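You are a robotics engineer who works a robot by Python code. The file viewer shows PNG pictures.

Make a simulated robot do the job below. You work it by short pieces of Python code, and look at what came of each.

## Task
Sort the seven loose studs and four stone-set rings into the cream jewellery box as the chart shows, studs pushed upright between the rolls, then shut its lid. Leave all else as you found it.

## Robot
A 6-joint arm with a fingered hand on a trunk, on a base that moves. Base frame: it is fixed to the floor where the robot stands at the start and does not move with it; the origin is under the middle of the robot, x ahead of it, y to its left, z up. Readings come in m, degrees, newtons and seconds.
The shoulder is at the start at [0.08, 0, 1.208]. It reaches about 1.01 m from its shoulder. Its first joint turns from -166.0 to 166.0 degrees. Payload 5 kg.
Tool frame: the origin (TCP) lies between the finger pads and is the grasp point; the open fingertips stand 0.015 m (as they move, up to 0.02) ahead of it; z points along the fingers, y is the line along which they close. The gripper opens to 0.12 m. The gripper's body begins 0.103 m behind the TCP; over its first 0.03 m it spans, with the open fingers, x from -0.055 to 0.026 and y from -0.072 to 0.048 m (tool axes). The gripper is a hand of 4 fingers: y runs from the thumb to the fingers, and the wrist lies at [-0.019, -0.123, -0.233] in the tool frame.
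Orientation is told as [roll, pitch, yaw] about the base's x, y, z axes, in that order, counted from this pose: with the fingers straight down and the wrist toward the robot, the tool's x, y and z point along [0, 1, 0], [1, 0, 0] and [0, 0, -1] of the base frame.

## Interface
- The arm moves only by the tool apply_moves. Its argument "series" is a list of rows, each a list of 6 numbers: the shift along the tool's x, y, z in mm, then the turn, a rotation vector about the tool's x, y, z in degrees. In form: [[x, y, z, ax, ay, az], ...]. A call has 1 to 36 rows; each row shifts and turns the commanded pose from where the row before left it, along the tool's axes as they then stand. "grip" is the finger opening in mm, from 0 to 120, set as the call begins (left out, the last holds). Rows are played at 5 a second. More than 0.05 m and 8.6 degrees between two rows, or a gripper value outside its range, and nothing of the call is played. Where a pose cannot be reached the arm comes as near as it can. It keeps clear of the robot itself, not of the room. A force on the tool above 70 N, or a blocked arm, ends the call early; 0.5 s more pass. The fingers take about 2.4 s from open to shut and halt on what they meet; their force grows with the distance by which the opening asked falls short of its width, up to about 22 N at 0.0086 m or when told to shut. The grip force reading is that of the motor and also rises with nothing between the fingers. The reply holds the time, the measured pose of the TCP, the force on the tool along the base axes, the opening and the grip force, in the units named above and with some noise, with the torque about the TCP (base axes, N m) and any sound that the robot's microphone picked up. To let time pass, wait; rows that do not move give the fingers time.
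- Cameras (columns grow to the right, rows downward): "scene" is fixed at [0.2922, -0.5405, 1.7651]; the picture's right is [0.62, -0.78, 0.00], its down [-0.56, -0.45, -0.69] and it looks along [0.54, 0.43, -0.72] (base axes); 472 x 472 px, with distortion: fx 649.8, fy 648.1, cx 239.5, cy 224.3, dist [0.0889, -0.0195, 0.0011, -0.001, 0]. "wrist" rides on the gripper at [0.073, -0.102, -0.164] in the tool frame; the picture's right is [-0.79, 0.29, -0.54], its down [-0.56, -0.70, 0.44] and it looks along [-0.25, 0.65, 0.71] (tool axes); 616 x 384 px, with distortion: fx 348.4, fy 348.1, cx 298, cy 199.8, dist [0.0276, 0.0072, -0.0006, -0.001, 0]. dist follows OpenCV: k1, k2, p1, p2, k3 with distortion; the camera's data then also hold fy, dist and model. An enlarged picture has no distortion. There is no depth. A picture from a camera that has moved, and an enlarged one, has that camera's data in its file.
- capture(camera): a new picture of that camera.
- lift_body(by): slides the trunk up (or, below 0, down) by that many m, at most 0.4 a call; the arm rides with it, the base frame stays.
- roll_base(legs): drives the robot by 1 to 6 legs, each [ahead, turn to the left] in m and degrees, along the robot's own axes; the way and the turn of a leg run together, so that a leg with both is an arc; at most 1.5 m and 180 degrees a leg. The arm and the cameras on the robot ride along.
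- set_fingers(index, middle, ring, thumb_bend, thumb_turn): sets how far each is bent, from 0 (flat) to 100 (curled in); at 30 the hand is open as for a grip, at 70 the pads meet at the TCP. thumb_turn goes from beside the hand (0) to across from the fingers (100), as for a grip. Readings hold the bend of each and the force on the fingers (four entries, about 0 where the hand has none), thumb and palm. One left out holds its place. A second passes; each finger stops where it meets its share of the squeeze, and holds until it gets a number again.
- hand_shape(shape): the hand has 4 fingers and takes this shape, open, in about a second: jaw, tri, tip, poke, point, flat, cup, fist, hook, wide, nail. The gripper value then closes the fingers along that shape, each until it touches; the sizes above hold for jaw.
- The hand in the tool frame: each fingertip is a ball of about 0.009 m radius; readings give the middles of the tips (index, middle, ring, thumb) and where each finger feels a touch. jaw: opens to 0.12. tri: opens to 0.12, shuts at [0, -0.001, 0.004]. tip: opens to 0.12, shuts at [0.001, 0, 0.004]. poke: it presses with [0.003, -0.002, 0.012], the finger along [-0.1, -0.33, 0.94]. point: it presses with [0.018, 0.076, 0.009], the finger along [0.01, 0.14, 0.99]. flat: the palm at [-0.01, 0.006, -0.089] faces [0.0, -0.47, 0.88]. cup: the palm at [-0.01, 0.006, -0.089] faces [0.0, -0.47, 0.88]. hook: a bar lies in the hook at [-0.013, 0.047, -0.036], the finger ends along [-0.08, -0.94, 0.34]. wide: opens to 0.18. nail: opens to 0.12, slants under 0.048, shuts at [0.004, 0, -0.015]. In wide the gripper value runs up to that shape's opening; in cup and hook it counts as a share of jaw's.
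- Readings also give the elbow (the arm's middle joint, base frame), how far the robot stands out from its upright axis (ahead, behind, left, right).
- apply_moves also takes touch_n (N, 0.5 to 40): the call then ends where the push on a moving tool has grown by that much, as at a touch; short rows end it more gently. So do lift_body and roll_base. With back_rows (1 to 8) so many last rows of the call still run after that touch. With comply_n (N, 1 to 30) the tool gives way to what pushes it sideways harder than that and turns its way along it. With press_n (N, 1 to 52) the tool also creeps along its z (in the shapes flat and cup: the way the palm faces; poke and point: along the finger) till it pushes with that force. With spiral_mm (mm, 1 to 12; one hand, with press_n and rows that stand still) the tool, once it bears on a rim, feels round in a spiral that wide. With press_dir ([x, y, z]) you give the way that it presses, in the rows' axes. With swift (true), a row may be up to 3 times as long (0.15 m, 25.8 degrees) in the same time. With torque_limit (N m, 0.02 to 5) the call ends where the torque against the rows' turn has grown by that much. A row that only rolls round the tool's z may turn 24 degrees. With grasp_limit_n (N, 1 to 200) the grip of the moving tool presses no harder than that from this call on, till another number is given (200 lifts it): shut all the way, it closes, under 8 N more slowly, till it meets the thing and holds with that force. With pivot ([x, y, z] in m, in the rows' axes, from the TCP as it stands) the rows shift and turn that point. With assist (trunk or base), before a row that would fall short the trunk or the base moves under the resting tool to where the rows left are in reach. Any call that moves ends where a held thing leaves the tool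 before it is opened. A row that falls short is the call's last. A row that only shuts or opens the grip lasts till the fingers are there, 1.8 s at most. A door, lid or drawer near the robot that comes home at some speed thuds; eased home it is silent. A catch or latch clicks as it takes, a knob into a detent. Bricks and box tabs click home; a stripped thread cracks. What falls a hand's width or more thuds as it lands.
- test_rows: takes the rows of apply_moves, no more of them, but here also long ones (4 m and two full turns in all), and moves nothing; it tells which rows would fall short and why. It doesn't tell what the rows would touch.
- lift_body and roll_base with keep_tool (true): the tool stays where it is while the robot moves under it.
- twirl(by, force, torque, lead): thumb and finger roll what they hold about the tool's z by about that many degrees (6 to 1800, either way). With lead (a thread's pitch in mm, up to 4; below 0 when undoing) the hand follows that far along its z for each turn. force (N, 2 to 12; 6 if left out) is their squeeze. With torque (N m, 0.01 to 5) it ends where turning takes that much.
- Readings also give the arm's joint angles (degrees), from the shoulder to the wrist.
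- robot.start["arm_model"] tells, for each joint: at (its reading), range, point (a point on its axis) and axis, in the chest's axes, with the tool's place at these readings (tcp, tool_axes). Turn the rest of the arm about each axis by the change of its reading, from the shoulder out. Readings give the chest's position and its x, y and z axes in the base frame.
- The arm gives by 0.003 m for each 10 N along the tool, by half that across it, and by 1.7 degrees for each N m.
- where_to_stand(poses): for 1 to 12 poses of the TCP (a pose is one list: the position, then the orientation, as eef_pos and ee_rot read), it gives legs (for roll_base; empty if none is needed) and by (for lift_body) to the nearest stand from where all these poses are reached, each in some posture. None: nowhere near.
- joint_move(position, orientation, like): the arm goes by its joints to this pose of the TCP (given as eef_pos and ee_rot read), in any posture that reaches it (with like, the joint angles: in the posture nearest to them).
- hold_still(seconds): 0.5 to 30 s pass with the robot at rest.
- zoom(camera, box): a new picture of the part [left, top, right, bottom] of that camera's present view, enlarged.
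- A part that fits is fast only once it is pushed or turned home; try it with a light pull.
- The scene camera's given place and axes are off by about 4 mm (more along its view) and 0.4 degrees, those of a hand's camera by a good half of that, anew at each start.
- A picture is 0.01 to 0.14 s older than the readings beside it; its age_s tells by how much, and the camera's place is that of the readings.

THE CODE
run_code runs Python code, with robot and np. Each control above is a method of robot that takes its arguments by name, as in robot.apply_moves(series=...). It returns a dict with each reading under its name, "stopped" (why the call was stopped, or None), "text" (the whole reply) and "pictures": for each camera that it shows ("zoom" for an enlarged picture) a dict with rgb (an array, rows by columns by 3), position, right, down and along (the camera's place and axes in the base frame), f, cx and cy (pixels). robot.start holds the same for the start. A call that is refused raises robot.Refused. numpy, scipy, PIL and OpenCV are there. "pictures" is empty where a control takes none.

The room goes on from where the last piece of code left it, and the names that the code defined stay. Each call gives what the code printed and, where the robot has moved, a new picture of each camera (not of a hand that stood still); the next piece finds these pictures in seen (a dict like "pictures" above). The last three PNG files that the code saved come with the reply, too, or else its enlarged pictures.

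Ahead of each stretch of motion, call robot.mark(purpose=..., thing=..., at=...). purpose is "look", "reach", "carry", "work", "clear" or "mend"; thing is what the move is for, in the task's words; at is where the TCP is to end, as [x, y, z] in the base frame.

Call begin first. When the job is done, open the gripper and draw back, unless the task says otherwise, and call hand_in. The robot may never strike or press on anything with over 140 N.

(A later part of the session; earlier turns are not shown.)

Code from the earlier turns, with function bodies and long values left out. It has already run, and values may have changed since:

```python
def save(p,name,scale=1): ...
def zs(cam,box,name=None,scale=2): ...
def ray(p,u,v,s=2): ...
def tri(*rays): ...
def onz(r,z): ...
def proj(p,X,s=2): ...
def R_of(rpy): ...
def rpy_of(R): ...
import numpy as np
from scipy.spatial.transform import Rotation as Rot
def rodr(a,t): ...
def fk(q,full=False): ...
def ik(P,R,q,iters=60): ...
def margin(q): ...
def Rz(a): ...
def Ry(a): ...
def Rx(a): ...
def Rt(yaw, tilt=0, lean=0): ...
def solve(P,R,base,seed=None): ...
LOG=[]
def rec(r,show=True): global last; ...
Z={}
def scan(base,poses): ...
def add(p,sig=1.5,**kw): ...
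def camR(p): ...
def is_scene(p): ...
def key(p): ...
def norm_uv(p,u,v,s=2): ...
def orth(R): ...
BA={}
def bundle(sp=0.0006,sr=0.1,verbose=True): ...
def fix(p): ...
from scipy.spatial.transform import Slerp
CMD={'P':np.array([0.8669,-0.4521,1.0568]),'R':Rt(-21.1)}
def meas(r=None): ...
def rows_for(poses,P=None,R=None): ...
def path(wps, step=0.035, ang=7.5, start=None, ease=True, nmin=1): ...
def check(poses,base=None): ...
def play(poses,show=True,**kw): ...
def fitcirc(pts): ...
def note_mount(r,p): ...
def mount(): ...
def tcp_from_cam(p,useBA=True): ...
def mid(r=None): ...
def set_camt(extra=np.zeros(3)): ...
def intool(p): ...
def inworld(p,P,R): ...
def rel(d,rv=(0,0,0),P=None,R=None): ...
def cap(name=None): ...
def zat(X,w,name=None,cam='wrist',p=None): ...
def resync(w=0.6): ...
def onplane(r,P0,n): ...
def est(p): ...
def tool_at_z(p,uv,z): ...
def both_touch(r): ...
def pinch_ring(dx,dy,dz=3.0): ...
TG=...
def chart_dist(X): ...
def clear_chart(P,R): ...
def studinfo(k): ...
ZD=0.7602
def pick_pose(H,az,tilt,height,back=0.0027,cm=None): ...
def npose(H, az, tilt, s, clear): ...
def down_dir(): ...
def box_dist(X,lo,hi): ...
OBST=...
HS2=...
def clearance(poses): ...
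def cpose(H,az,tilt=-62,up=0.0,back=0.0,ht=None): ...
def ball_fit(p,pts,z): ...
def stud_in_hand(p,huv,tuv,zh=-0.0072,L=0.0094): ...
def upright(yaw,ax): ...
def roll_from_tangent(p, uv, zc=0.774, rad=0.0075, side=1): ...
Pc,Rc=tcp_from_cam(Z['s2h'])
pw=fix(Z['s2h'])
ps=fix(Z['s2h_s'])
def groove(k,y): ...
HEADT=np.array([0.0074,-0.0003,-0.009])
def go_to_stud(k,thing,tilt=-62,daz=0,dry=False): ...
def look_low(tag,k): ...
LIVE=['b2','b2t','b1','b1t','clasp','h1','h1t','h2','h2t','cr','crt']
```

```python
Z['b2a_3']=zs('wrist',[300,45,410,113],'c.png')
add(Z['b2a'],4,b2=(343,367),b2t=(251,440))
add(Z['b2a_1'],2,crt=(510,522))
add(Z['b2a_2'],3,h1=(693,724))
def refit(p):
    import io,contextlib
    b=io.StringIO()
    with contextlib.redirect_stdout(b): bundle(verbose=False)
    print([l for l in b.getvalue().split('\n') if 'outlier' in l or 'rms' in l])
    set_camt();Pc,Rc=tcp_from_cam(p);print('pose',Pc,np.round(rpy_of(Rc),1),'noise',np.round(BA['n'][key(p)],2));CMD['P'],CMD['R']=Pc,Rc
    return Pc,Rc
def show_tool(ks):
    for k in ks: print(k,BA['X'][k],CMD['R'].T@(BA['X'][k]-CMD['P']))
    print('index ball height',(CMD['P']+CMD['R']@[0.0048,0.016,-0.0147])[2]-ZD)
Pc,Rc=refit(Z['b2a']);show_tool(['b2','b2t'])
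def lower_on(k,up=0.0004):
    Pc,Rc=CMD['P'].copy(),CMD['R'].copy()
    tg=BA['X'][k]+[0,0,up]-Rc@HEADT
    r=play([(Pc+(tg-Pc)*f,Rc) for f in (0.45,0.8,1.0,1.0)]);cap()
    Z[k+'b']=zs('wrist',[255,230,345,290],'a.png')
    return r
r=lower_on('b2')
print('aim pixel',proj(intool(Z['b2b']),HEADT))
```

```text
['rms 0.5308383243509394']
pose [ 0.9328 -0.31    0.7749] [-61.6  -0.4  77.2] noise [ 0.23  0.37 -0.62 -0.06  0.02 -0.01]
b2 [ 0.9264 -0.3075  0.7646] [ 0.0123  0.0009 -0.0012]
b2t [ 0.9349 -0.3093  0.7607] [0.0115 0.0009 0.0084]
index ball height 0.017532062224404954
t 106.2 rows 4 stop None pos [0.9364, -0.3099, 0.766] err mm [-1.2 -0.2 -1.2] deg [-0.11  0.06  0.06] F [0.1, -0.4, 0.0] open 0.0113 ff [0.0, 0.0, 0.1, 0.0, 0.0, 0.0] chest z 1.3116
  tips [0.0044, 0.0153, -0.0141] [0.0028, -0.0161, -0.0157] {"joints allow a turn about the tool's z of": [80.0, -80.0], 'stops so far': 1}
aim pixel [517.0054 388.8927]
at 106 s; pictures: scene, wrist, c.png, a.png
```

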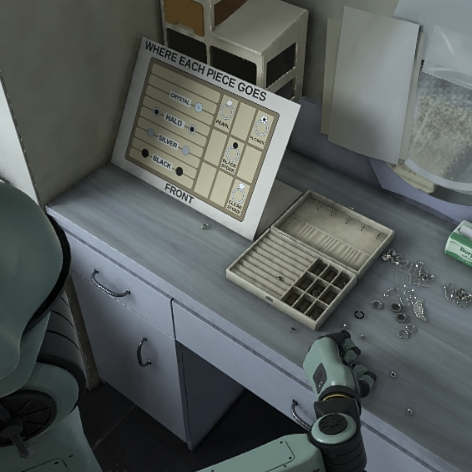

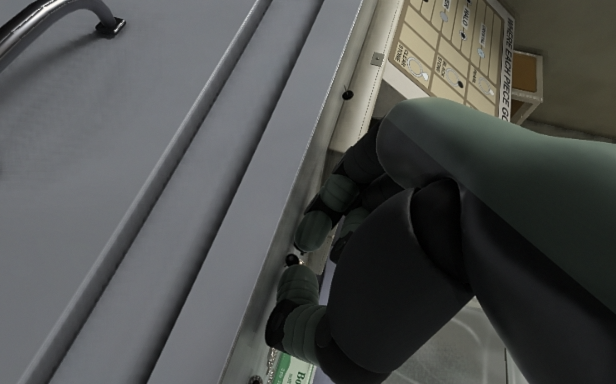

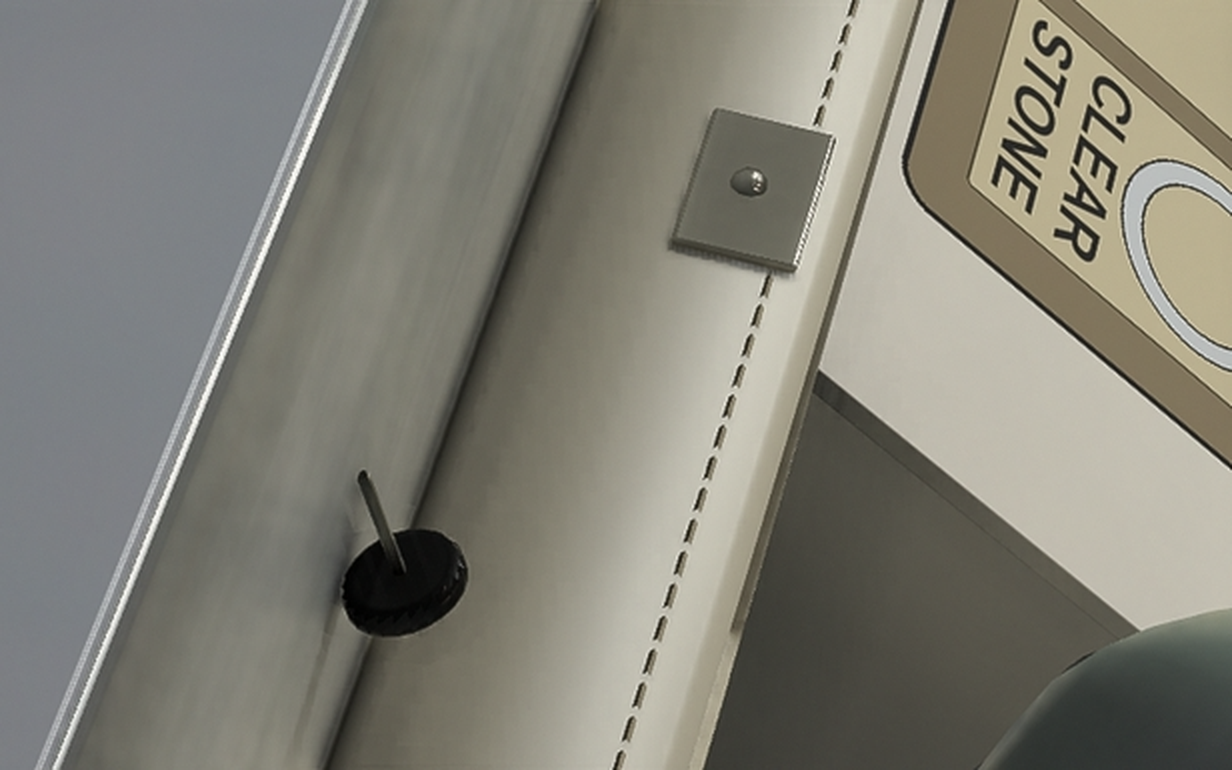

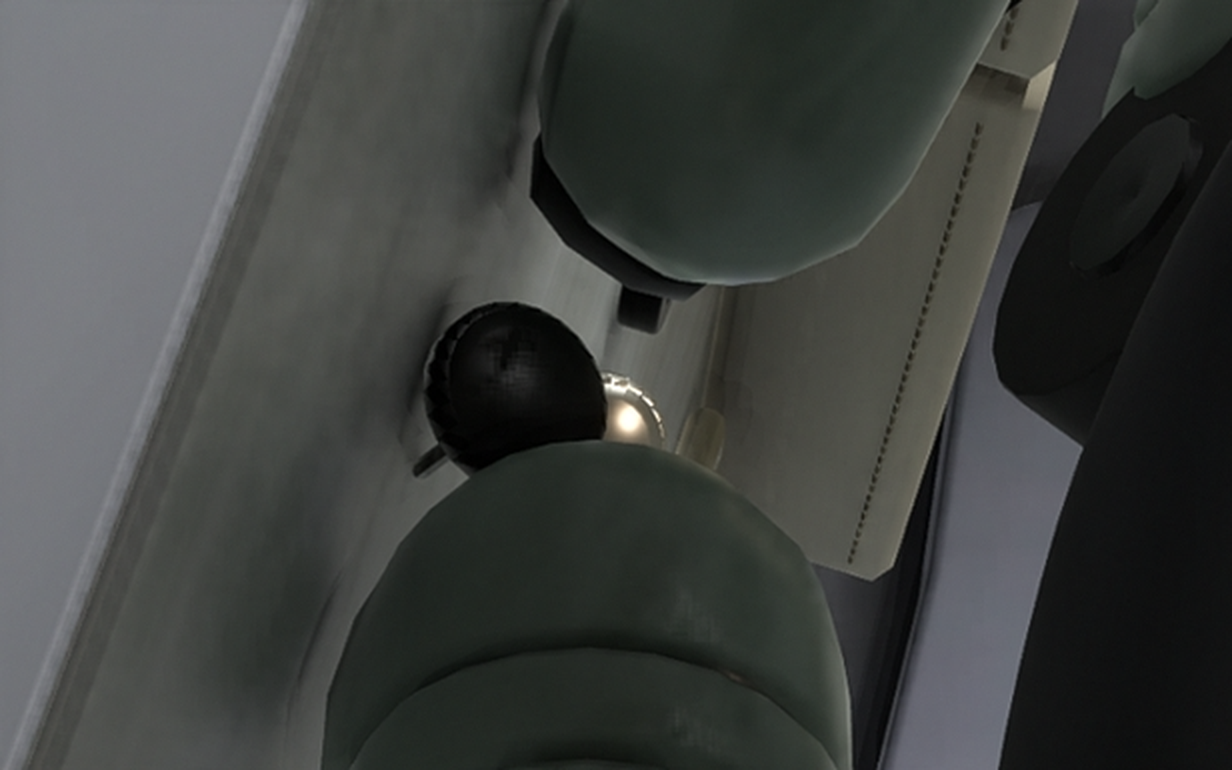

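```python
add(Z['b2a_3'],3,clasp=(749,182),b1=(405,583),b1t=(362,473))
def shut_lift(k,thing,at):
    a=(CMD['P'].copy(),CMD['R'].copy())
    r=play([a]*6,grip=0,grasp_limit_n=4)
    Z[k+'c']=zs('wrist',[255,230,345,290],'a.png')
    if r['finger forces'][4]<1.5: print('NOT HELD');return r
    robot.mark(purpose='carry',thing=thing,at=at)
    P=CMD['P'].copy()
    r=play([(P+[0,0,dz],CMD['R']) for dz in (0.003,0.009,0.017,0.026)]);cap()
    Z[k+'d']=zs('wrist',[255,230,345,290],'b.png')
    return r
r=shut_lift('b2','black stud',[0.973,-0.033,0.775])
```

```text
t 108.2 rows 6 stop None pos [0.9359, -0.3099, 0.7662] err mm [-1.7 -0.2 -1. ] deg [-0.09  0.16 -0.04] F [-0.8, -0.4, 1.8] open 0.0 ff [3.9, 0.0, 0.0, 0.1, 2.7, 0.0] chest z 1.3116
  tips [0.0052, 0.0082, -0.0143] [0.0012, -0.0122, -0.0168] {'mean force': [0.21, 0.32, 1.45], 'touch': [[0.0068, 0.002, -0.0095], None, None, [0.0047, -0.0052, -0.0071]], "joints allow a turn about the tool's z of": [80.0, -80.0], 'stops so far': 1}
t 109.5 rows 4 stop None pos [0.9366, -0.3092, 0.7927] err mm [-1.   0.5 -0.5] deg [-0.11  0.06 -0.04] F [-0.1, 0.6, 0.3] open 0.0 ff [2.6, 0.1, 0.1, 0.0, 2.5, 0.0] chest z 1.3116
  tips [0.0052, 0.0082, -0.0143] [0.0012, -0.0122, -0.0168] {'touch': [[0.0066, 0.0025, -0.0102], None, None, [0.0055, -0.006, -0.0069]], "joints allow a turn about the tool's z of": [80.0, -80.0], 'stops so far': 1}
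at 109 s; pictures: scene, wrist, a.png, b.png
```

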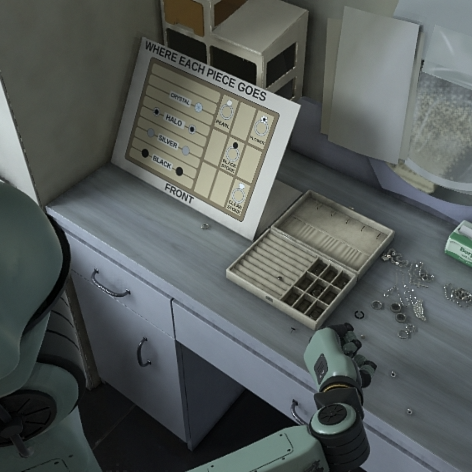

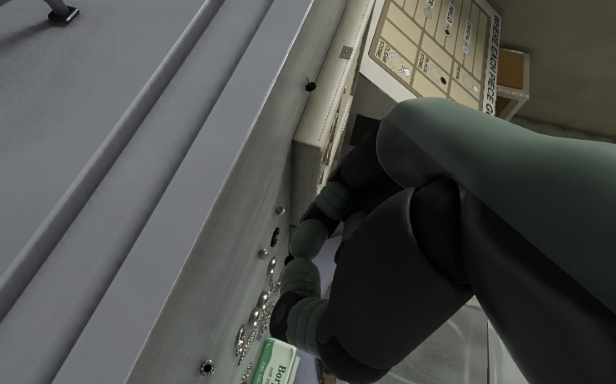

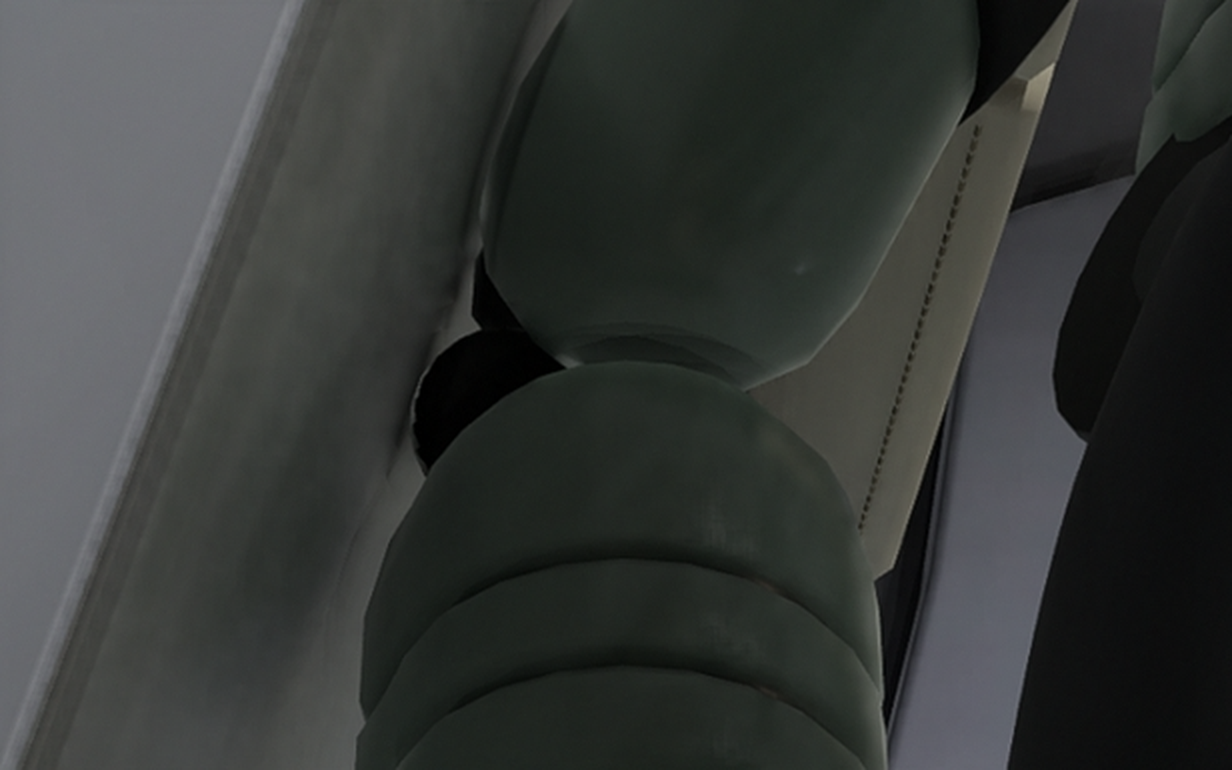

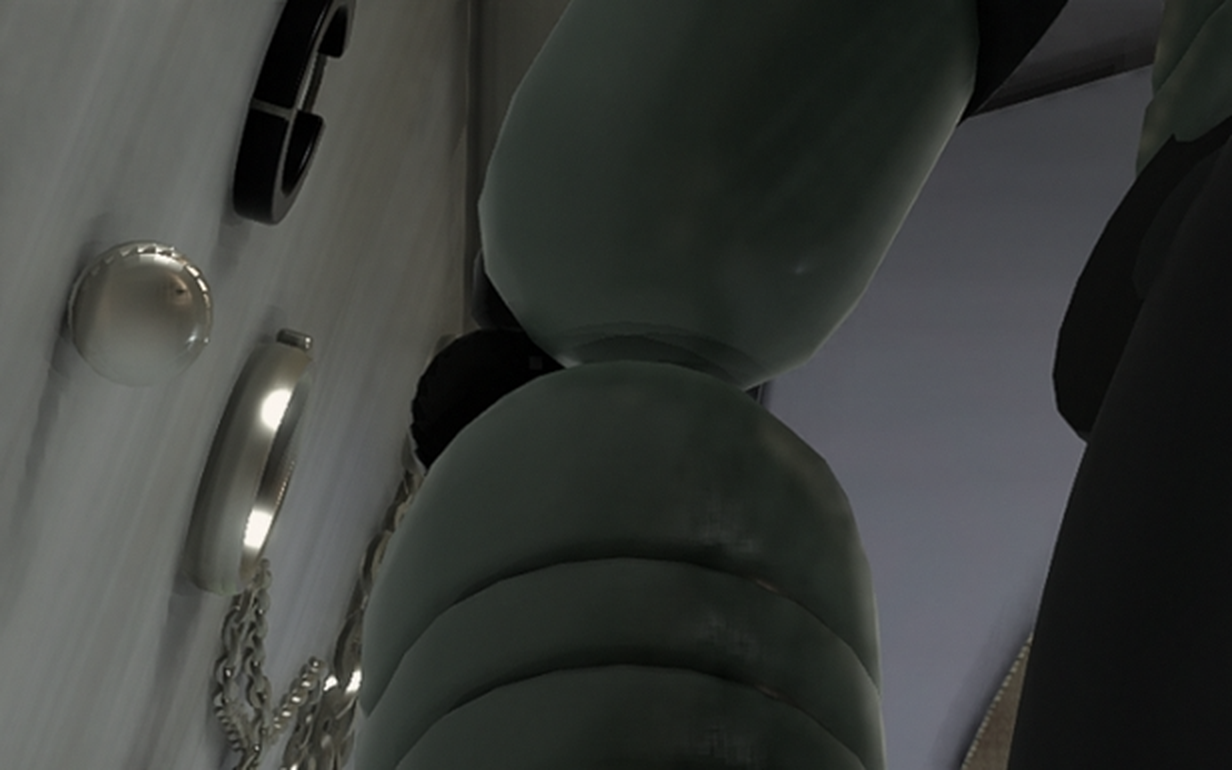

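```python
def carry_to(nm,Hh,ax,yaw,tag,up=0.006):
    k,y=TG[nm];G=np.array([groove(k,y),y,0.7805])
    Rg=upright(yaw,ax);tg=G+[0,0,up]-Rg@(Hh+0.0094*ax)
    P,R=CMD['P'],CMD['R'];sl=Slerp([0,1],Rot.from_matrix([R,Rg]))
    a=P+(tg-P)*0.2;a[2]=0.806;b=P+(tg-P)*0.8;b[2]=0.809
    pp=path([(a,sl(0.25).as_matrix()),(b,sl(0.88).as_matrix()),(tg+[0,0,0.007],Rg),(tg,Rg)],step=0.033,ang=7)
    print(len(pp),check(pp),clearance(pp),tg,rpy_of(Rg))
    play(pp);cap()
    look_box(tag,G)
    return G
def look_box(tag,G):
    Z[tag]=zs('wrist',[255,230,345,290],'a.png')
    Z[tag+'_l']=zs('wrist',[60,100,420,384],'b.png')
    Z[tag+'_s']=zat(G+[0,0,0.004],40,'c.png',cam='scene')
    p=fix(Z[tag+'_l']);o={}
    for f in ['divfront','x21','x22','FLtop_in','clasp','div2','S3R','b1','b1t']:
        uv=proj(p,BA['X'][f])
        if 0<uv[0]<1232 and 0<uv[1]<770: o[f]=tuple(int(v) for v in np.round(uv))
    print(o)
Hh=onz(ray(intool(Z['b2d']),503,421),-0.008);print(Hh)
ax=np.array([-0.06,0.12,0.99]);ax/=np.linalg.norm(ax)
robot.mark(purpose='carry',thing='black stud',at=[0.973,-0.095,0.775])
G=carry_to('g1R',Hh,ax,82,'b2e')
```

```text
[ 0.0071 -0.0014 -0.008 ]
11 ('margin 12, max step 12', array([ -22.,   30.,   75.,   31., -101.,  -72.])) [(('ib', 'box'), np.float64(4.3)), (('tb', 'box'), np.float64(9.8)), (('idip', 'box'), np.float64(14.1)), (('tip', 'box'), np.float64(17.4)), (('mpip', 'box'), np.float64(20.1)), (('rpip', 'box'), np.float64(26.6))] [ 0.9732 -0.0955  0.7874] [ 3.4682  6.8987 82.2091]
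t 112.0 rows 11 stop None pos [0.9725, -0.0942, 0.7857] err mm [-0.7  1.3 -1.7] deg [-0.27  0.27 -0.24] F [-0.6, 0.7, 0.3] open 0.0 ff [0.0, 0.1, 0.0, 0.1, 0.0, 0.0] chest z 1.3116
  tips [0.0056, 0.0061, -0.0152] [0.0032, -0.0087, -0.0167] {"joints allow a turn about the tool's z of": [170.0, -60.0], 'stops so far': 1}
{'divfront': (624, 585), 'FLtop_in': (764, 110), 'clasp': (609, 484), 'div2': (817, 669), 'S3R': (847, 515)}
at 112 s; pictures: scene, wrist, a.png, b.png, c.png
```

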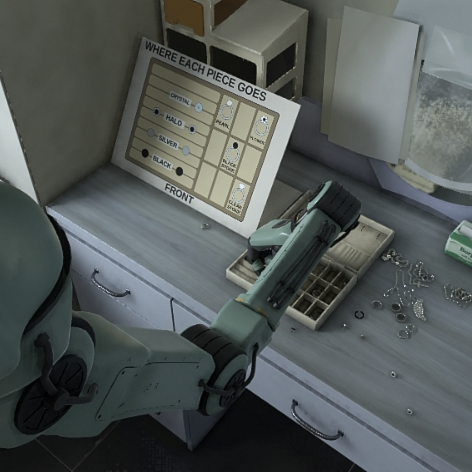

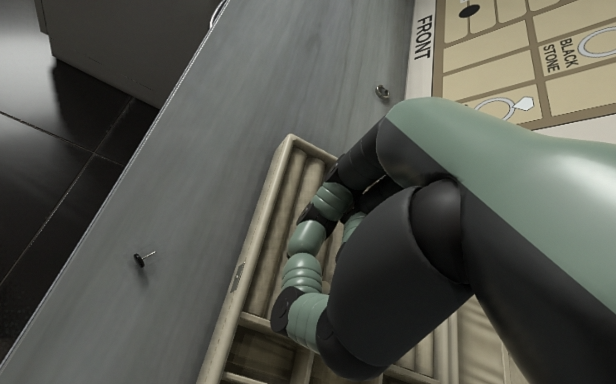

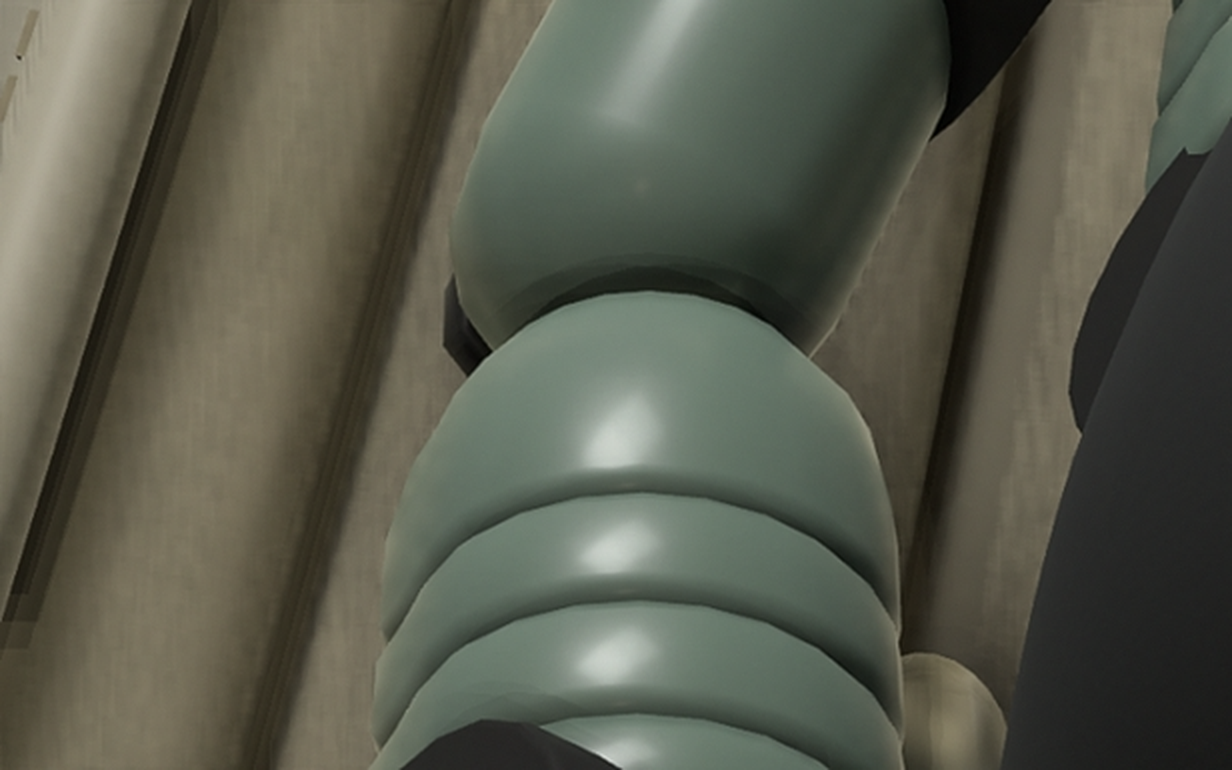

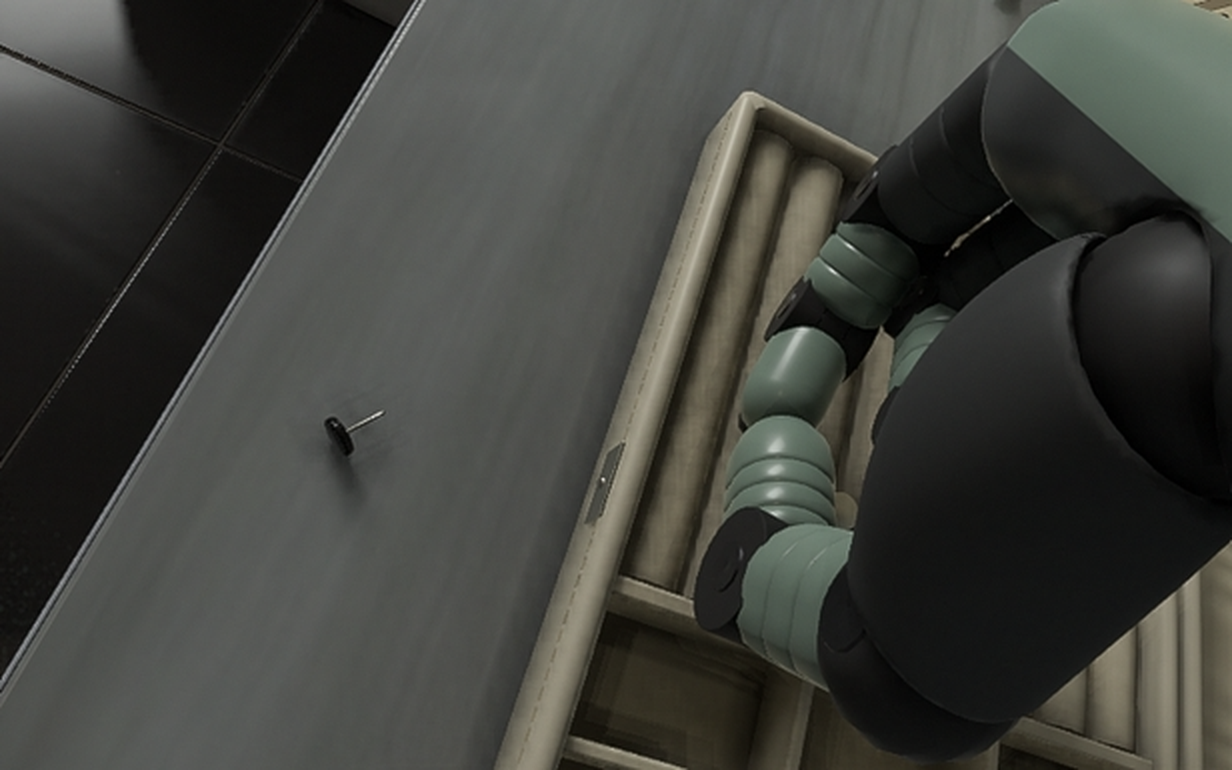

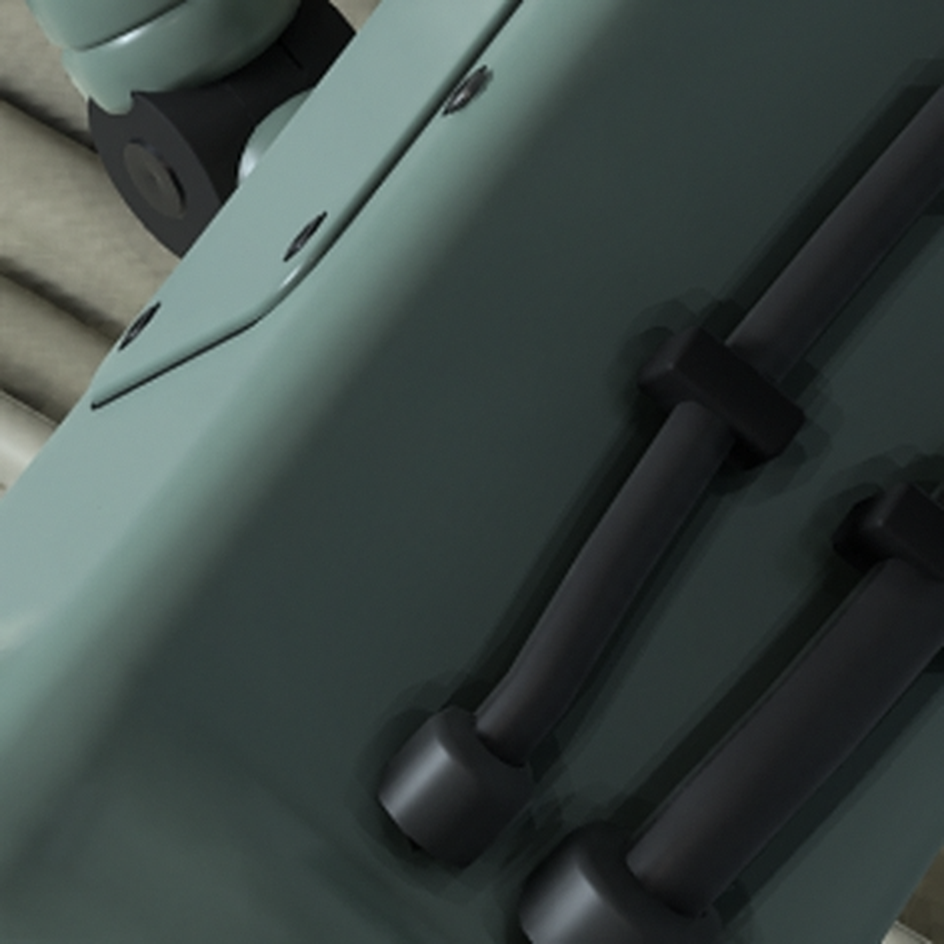

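```python
add(Z['b2e_l'],2,divfront=(612,585),FLtop_in=(757,105),clasp=(603,481))
Pc,Rc=refit(Z['b2e_l'])
Z['b2e_f']=zs('wrist',[115,240,175,278],'a.png')
p=fix(Z['b2e_l'])
Hn=onz(ray(p,339,436),0.7645);Tn=onz(ray(p,384,412),0.7607);d=Tn-Hn;print(Hn,Tn,np.degrees(np.arctan2(d[1],d[0])),np.linalg.norm(d))
for nm,pts,z in [('s2d index',[(487,195),(493,255),(535,325),(810,350),(862,290)],-0.0143),('s2d thumb',[(365,570),(415,465),(480,385),(560,343),(620,337),(720,360),(820,435),(866,540)],-0.0163)]:
    print(nm,ball_fit(Z['s2d'],pts,z))
for nm,pts,z in [('b2d index',[(479,205),(487,265),(530,335),(810,358),(862,298)],-0.0143),('b2d thumb',[(368,600),(418,485),(480,412),(565,368),(625,361),(720,382),(828,460),(868,560)],-0.0163)]:
    print(nm,ball_fit(Z['b2d'],pts,z))
print('nail corner s2d',onz(ray(intool(Z['s2d']),479,300),-0.0058),'b2d',onz(ray(intool(Z['b2c']),472,315),-0.0058))
```

```text
['rms 0.5414256229020309']
pose [ 0.9734 -0.0937  0.7861] [ 3.7  7.1 82. ] noise [ 1.02  0.31  0.39 -0.04  0.08 -0.01]
[ 0.8944 -0.1128  0.7645] [ 0.9    -0.1041  0.7607] 57.27065948340286 0.011013275840968522
s2d index (array([ 0.0052,  0.0095, -0.0143]), np.float64(200.03204116594242))
s2d thumb (array([ 0.003 , -0.0104, -0.0163]), np.float64(251.06391613190658))
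b2d index (array([ 0.0052,  0.0092, -0.0143]), np.float64(204.54881166896345))
b2d thumb (array([ 0.0024, -0.0113, -0.0163]), np.float64(252.208741085588))
nail corner s2d [ 0.0091  0.0047 -0.0058] b2d [ 0.0091  0.0038 -0.0058]
at 112 s; pictures: a.png
```

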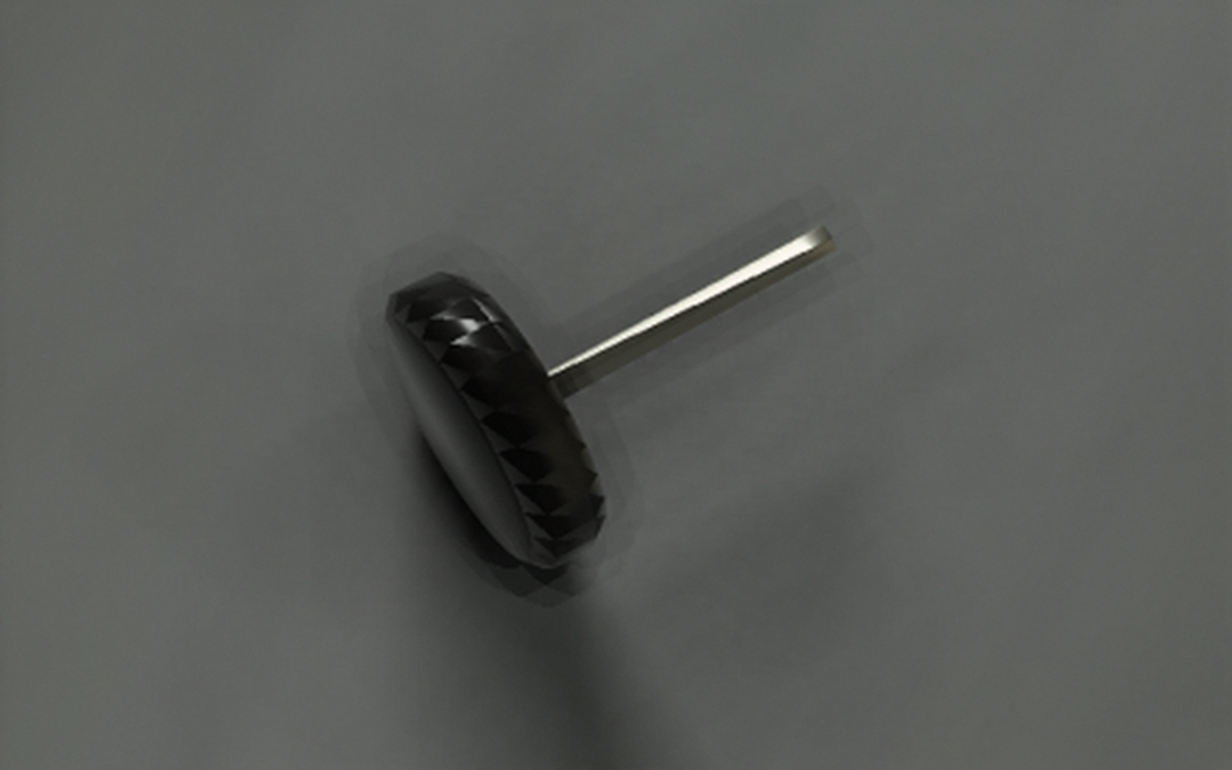

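```python
import inspect
print(robot.start.keys())
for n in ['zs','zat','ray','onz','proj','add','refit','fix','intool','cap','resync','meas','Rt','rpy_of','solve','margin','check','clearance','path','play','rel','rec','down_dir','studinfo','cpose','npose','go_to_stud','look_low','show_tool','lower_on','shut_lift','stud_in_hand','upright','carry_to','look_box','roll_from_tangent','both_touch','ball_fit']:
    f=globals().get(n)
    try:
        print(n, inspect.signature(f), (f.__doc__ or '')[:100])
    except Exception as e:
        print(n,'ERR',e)
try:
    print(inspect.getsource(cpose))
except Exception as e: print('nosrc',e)
p=robot.capture(camera='scene')
from PIL import Image
Image.fromarray(p['pictures']['scene']['rgb']).resize((944,944)).save('/tmp/sc.png')
p=robot.capture(camera='wrist')
Image.fromarray(p['pictures']['wrist']['rgb']).resize((1232,768)).save('/tmp/wr.png')
print(p['text'])
```

```text
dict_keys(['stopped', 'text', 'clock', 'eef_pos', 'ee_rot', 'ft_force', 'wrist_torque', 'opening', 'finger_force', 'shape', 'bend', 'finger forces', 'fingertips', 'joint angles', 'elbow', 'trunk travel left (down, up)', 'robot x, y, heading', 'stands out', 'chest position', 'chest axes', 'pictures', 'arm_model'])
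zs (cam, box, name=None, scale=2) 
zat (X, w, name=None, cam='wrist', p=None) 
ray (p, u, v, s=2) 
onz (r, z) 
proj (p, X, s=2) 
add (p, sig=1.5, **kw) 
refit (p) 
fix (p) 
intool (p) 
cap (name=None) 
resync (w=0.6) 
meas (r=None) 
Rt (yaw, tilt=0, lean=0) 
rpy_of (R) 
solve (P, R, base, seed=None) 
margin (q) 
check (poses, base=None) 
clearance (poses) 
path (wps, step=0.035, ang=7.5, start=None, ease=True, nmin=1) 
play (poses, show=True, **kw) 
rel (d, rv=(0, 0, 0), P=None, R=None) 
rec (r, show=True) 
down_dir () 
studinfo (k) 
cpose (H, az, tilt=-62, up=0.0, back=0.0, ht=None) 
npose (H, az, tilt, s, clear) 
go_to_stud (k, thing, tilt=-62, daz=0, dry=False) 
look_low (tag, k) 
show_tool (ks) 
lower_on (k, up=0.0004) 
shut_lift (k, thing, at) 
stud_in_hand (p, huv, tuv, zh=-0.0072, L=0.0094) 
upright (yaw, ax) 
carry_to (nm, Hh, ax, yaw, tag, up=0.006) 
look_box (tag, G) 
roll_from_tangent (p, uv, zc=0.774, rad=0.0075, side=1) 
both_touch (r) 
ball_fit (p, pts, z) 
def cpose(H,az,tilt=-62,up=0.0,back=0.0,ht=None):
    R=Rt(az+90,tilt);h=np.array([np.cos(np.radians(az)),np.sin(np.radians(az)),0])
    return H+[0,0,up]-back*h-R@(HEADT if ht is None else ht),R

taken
at 112 s; pictures: sc.png, wr.png
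```

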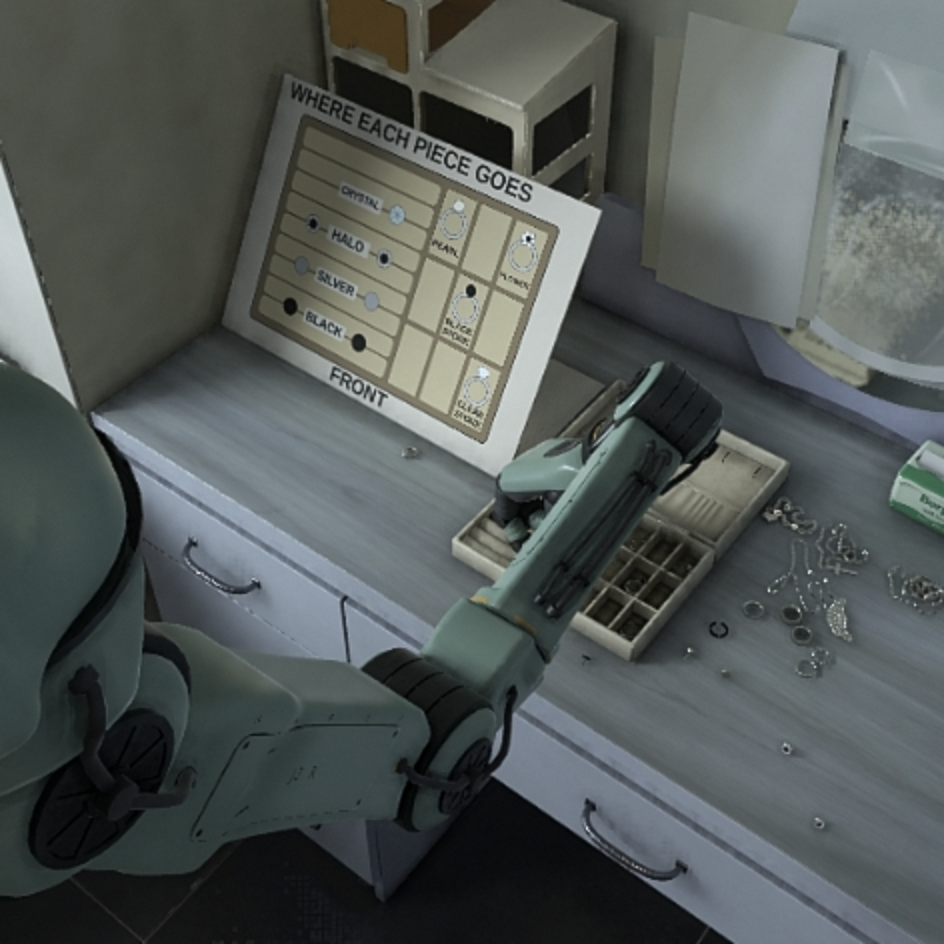

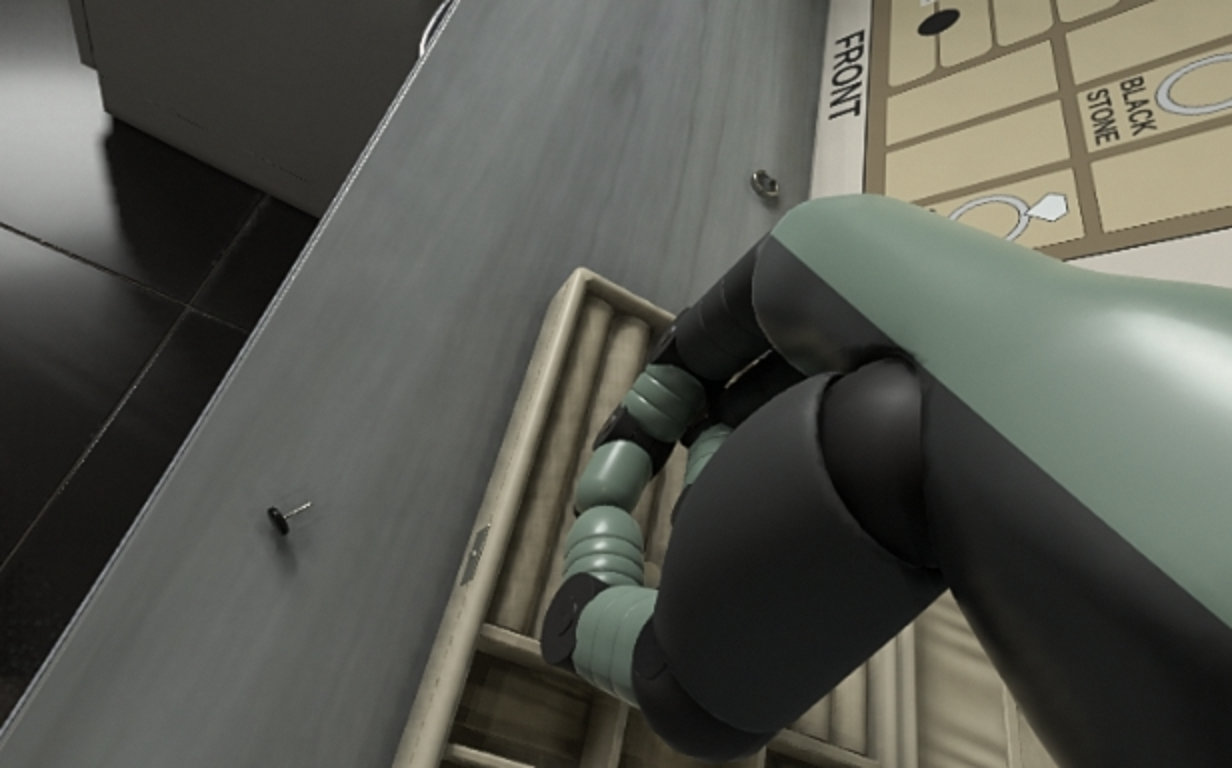

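```python
print(HS2);print(OBST)
print(np.round(Rt(90,0),2),np.round(Rt(90,-48),2),np.round(Rt(90,0,10),2))
for j in robot.start['arm_model'].get('joints',[]) if isinstance(robot.start['arm_model'],dict) else []: print(j)
for i,l in enumerate(LOG):
    print(i,l['clock'],l['shape'],l['eef_pos'],l['ee_rot'],'op',l['opening'],'F',l['ft_force'][2],l['finger forces'][0],l['finger forces'][4],l['fingertips'][0],l['fingertips'][3],l.get('touch'),l['stopped'] and l['stopped'][:30])
```

```text
-0.0171] [None, [-0.0167, 0.0398, -0.0262], None, None] None
15 37.4 nail [0.9141, -0.2231, 0.7583] [-0.2, -0.2, 70.2] op 0.0 F 1.9 0.0 0.1 [0.0066, 0.0047, -0.0143] [0.0024, -0.0091, -0.0168] [None, [-0.0132, 0.0328, -0.0302], None, None] None
16 38.9 nail [0.9156, -0.2236, 0.7572] [-4.2, -0.1, 104.9] op 0.0277 F 0.5 0.0 0.1 [0.004, 0.0233, -0.0148] [0.0033, -0.0245, -0.016] None None
17 39.9 nail [0.9155, -0.2208, 0.7546] [-4.2, -0.2, 104.8] op 0.0278 F 2.6 3.0 0.1 [0.004, 0.0233, -0.0148] [0.0033, -0.0245, -0.016] [[0.0078, 0.0172, -0.0055], None, None, None] None
18 42.2 nail [0.9141, -0.221, 0.7549] [-4.1, 0.0, 104.7] op 0.0118 F 3.0 7.4 4.9 [0.0045, 0.0131, -0.015] [0.002, -0.0185, -0.0156] [[0.0075, 0.0071, -0.0068], None, None, [0.003, -0.0133, -0.0064]] None
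19 43.5 nail [0.9092, -0.2221, 0.7852] [-4.1, 0.0, 104.8] op 0.0113 F -0.8 4.4 4.4 [0.0046, 0.0139, -0.0143] [0.002, -0.0185, -0.0156] [[0.0054, 0.0076, -0.0071], None, None, [0.0027, -0.0121, -0.0075]] None
20 45.3 nail [1.0683, -0.1922, 0.7823] [-9.5, -0.1, 80.1] op 0.0113 F 0.3 4.4 4.5 [0.0046, 0.0139, -0.0143] [0.002, -0.0185, -0.0156] [[0.0047, 0.008, -0.007], None, None, [0.003, -0.0123, -0.0068]] None
21 46.8 nail [1.0685, -0.1924, 0.7823] [-9.8, 0.0, 80.1] op 0.0288 F 0.1 0.1 0.0 [0.0043, 0.023, -0.0147] [0.0028, -0.024, -0.0171] None None
22 49.3 nail [0.9732, -0.4274, 0.7625] [0.0, 0.0, 57.1] op 0.0289 F -0.3 0.1 0.1 [0.0043, 0.023, -0.0147] [0.0028, -0.024, -0.0171] None None
23 50.4 nail [0.972, -0.4274, 0.7546] [-0.2, 0.0, 57.2] op 0.0293 F 3.5 3.5 0.0 [0.0036, 0.0223, -0.0156] [0.0028, -0.024, -0.0171] [[0.0083, 0.0181, -0.0059], None, None, None] None
24 52.7 nail [0.9726, -0.4267, 0.7535] [-0.2, 0.1, 57.2] op 0.0097 F 4.9 6.6 5.6 [0.0041, 0.0134, -0.0146] [0.0038, -0.0182, -0.0163] [[0.0078, 0.006, -0.0073], None, None, [0.0052, -0.0121, -0.0069]] None
25 54.0 nail [0.9714, -0.4268, 0.7829] [-0.2, 0.1, 57.2] op 0.009 F -0.2 2.7 2.8 [0.0055, 0.0127, -0.0136] [0.0038, -0.0182, -0.0163] [[0.0067, 0.0073, -0.0055], None, None, [0.0037, -0.0116, -0.0075]] None
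26 56.4 nail [1.0723, -0.1417, 0.7803] [-2.6, 0.2, 55.3] op 0.0088 F -0.7 3.9 3.8 [0.0055, 0.0127, -0.0136] [0.0024, -0.0177, -0.0166] [[0.0053, 0.0072, -0.0065], None, None, [0.0035, -0.0109, -0.0075]] None
27 57.9 nail [1.0718, -0.1426, 0.7809] [-2.6, 0.2, 55.2] op 0.0212 F 0.4 0.1 0.0 [0.004, 0.02, -0.0151] [0.003, -0.0202, -0.0161] None None
28 61.4 nail [1.0851, -0.2629, 0.7634] [0.2, 0.1, -52.1] op 0.0167 F -0.2 0.0 0.0 [0.0042, 0.0182, -0.0136] [0.003, -0.0185, -0.0153] None None
29 62.5 nail [1.0847, -0.264, 0.7565] [0.2, 0.0, -51.8] op 0.0174 F 4.2 0.0 3.8 [0.0042, 0.0182, -0.0136] [0.0032, -0.0182, -0.0172] [None, None, None, [-0.0021, -0.0101, -0.0065]] None
30 63.4 nail [1.0845, -0.2629, 0.7569] [0.2, 0.0, -51.8] op 0.0215 F -0.5 0.1 0.0 [0.004, 0.0202, -0.0134] [0.0034, -0.0207, -0.0171] None None
31 64.3 nail [1.0848, -0.2645, 0.7533] [0.3, -0.1, -51.8] op 0.022 F 3.2 1.8 0.0 [0.0039, 0.0196, -0.0148] [0.0028, -0.0212, -0.0164] [[0.0085, 0.0143, -0.0058], None, None, None] None
32 66.3 nail [1.0848, -0.2645, 0.7532] [0.3, -0.1, -51.8] op 0.0125 F 3.9 5.1 4.3 [0.0048, 0.0141, -0.0151] [0.0035, -0.0185, -0.0157] [[0.0008, 0.0086, -0.0071], None, None, [-0.0007, -0.0106, -0.0065]] None
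33 67.5 nail [1.0834, -0.2632, 0.7865] [0.2, 0.0, -51.8] op 0.0119 F -0.1 4.2 4.3 [0.0055, 0.0147, -0.0137] [0.0035, -0.0185, -0.0157] [[-0.0016, 0.0076, -0.0076], None, None, [-0.0006, -0.0108, -0.0071]] None
34 69.1 nail [0.9742, -0.1961, 0.7818] [0.1, 0.1, -48.3] op 0.0119 F 0.2 4.1 4.2 [0.0055, 0.0147, -0.0137] [0.0035, -0.0185, -0.0157] [[-0.0008, 0.0079, -0.0073], None, None, [-0.0012, -0.0109, -0.0071]] None
35 70.2 nail [0.9744, -0.196, 0.7815] [0.1, 0.2, -48.3] op 0.022 F -1.0 0.1 0.1 [0.0033, 0.0204, -0.0138] [0.003, -0.021, -0.0163] None None
36 72.1 nail [0.9489, -0.295, 0.8227] [33.0, -0.1, -80.6] op 0.0225 F -0.5 0.0 0.0 [0.0033, 0.0204, -0.0138] [0.0031, -0.0213, -0.0159] None None
37 73.0 tip [0.9491, -0.295, 0.8225] [33.0, 0.0, -80.5] op 0.107 F 0.5 0.0 0.2 [0.0009, 0.0676, 0.0033] [0.0011, -0.0655, 0.003] None None
38 75.3 tip [0.9675, -0.2891, 0.7948] [33.0, -0.1, -80.5] op 0.0197 F 0.6 0.0 0.0 [0.0022, 0.0135, 0.0038] [0.0003, -0.0191, 0.0029] None None
39 76.4 tip [0.9752, -0.2949, 0.7758] [32.9, 0.0, -80.1] op 0.0151 F 0.5 0.0 1.1 [0.0018, 0.0188, 0.0054] [0.0013, -0.0193, 0.0044] [None, None, None, [-0.0073, -0.0212, 0.0152]] None
40 77.4 tip [0.9731, -0.2954, 0.7996] [10.9, -0.2, -79.6] op 0.0151 F -0.2 0.1 0.0 [0.0018, 0.0188, 0.0054] [0.0013, -0.0193, 0.0044] None None
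41 78.3 nail [0.9729, -0.2956, 0.7998] [10.9, -0.2, -79.6] op 0.117 F 0.0 0.0 0.1 [-0.0001, 0.0664, 0.0039] [0.0005, -0.069, 0.0034] None None
42 80.8 nail [0.9768, -0.292, 0.7579] [10.9, -0.2, -79.6] op 0.0144 F 0.2 0.1 0.0 [0.005, 0.015, -0.0143] [0.0029, -0.0194, -0.0161] None None
43 81.7 nail [0.9762, -0.2915, 0.7548] [10.9, -0.2, -79.6] op 0.0109 F 0.5 0.1 0.0 [0.0048, 0.0164, -0.0142] [0.0028, -0.0174, -0.0159] None None
44 83.6 nail [0.9763, -0.2915, 0.7549] [10.9, -0.2, -79.6] op 0.0 F 0.2 0.0 0.0 [0.006, 0.0064, -0.0142] [0.0035, -0.0091, -0.0171] None None
45 84.6 nail [0.9659, -0.2962, 0.7916] [6.4, -0.7, -60.2] op 0.0 F 0.3 0.0 0.0 [0.006, 0.0064, -0.0142] [0.0035, -0.0091, -0.0171] None None
46 89.9 nail [0.9274, -0.3422, 0.8332] [-62.4, -0.3, 106.9] op 0.0114 F 0.3 0.0 0.0 [0.0043, 0.015, -0.0155] [0.0023, -0.0155, -0.0163] None None
47 91.1 nail [0.9264, -0.3421, 0.7781] [-62.4, -0.3, 106.8] op 0.0114 F 0.7 0.0 0.1 [0.0043, 0.015, -0.0155] [0.0023, -0.0155, -0.0163] None None
48 92.0 nail [0.9274, -0.3403, 0.7671] [-62.4, -0.3, 106.8] op 0.0114 F 0.1 0.1 0.0 [0.0043, 0.015, -0.0155] [0.0023, -0.0155, -0.0163] None None
49 92.6 nail [0.9295, -0.3377, 0.7654] [-62.2, -0.3, 106.8] op 0.0115 F 0.1 0.2 0.0 [0.0043, 0.015, -0.0155] [0.0023, -0.0155, -0.0163] [[0.012, 0.0154, -0.0105], None, None, None] None
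50 94.3 nail [0.9298, -0.3391, 0.7671] [-62.2, -0.3, 106.8] op 0.0 F 3.2 7.6 3.8 [0.006, 0.009, -0.0141] [0.0029, -0.0112, -0.0157] [[0.0081, 0.0041, -0.0058], None, None, [0.0042, -0.0047, -0.0076]] None
51 95.5 nail [0.9293, -0.3379, 0.7915] [-62.2, -0.3, 106.8] op 0.0 F 0.0 3.9 3.4 [0.0046, 0.0089, -0.0137] [0.0029, -0.0112, -0.0157] [[0.0053, 0.0034, -0.0068], None, None, [0.0047, -0.0058, -0.0063]] None
52 98.2 nail [1.004, -0.0952, 0.7863] [4.5, -3.9, 80.1] op 0.0 F -0.9 3.3 3.2 [0.0046, 0.0089, -0.0137] [0.0029, -0.0112, -0.0157] [[0.0055, 0.002, -0.0064], None, None, [0.0049, -0.0049, -0.0078]] None
53 99.2 nail [1.003, -0.0939, 0.7798] [4.3, -3.8, 80.1] op 0.0 F 0.4 3.3 3.3 [0.0046, 0.0089, -0.0137] [0.0029, -0.0112, -0.0157] [[0.0045, 0.0033, -0.0061], None, None, [0.0046, -0.0052, -0.0058]] None
54 100.7 nail [1.0023, -0.0948, 0.7744] [4.2, -3.9, 80.1] op 0.0005 F 3.2 4.1 6.6 [0.0046, 0.0089, -0.0137] [0.0029, -0.0112, -0.0157] [[0.0052, 0.0031, -0.0067], None, None, [0.0017, -0.0075, -0.0071]] None
55 102.7 nail [1.0033, -0.095, 0.7759] [4.2, -3.9, 80.1] op 0.0096 F 2.5 0.0 2.5 [0.0053, 0.0142, -0.0137] [0.003, -0.0172, -0.0161] [None, None, None, [-0.0015, -0.0128, -0.0059]] None
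56 105.3 nail [0.9318, -0.3093, 0.7744] [-61.6, -0.4, 77.2] op 0.0113 F -0.4 0.0 0.1 [0.0044, 0.0153, -0.0141] [0.0028, -0.0161, -0.0157] None None
57 106.2 nail [0.9364, -0.3099, 0.766] [-61.6, -0.3, 77.3] op 0.0113 F 0.0 0.0 0.0 [0.0044, 0.0153, -0.0141] [0.0028, -0.0161, -0.0157] None None
58 108.2 nail [0.9359, -0.3099, 0.7662] [-61.5, -0.3, 77.2] op 0.0 F 1.8 3.9 2.7 [0.0052, 0.0082, -0.0143] [0.0012, -0.0122, -0.0168] [[0.0068, 0.002, -0.0095], None, None, [0.0047, -0.0052, -0.0071]] None
59 109.5 nail [0.9366, -0.3092, 0.7927] [-61.6, -0.3, 77.2] op 0.0 F 0.3 2.6 2.5 [0.0052, 0.0082, -0.0143] [0.0012, -0.0122, -0.0168] [[0.0066, 0.0025, -0.0102], None, None, [0.0055, -0.006, -0.0069]] None
60 112.0 nail [0.9725, -0.0942, 0.7857] [3.7, 7.2, 82.0] op 0.0 F 0.3 0.0 0.0 [0.0056, 0.0061, -0.0152] [0.0032, -0.0087, -0.0167] None None
at 112 s; pictures: none, as the robot has not moved
```

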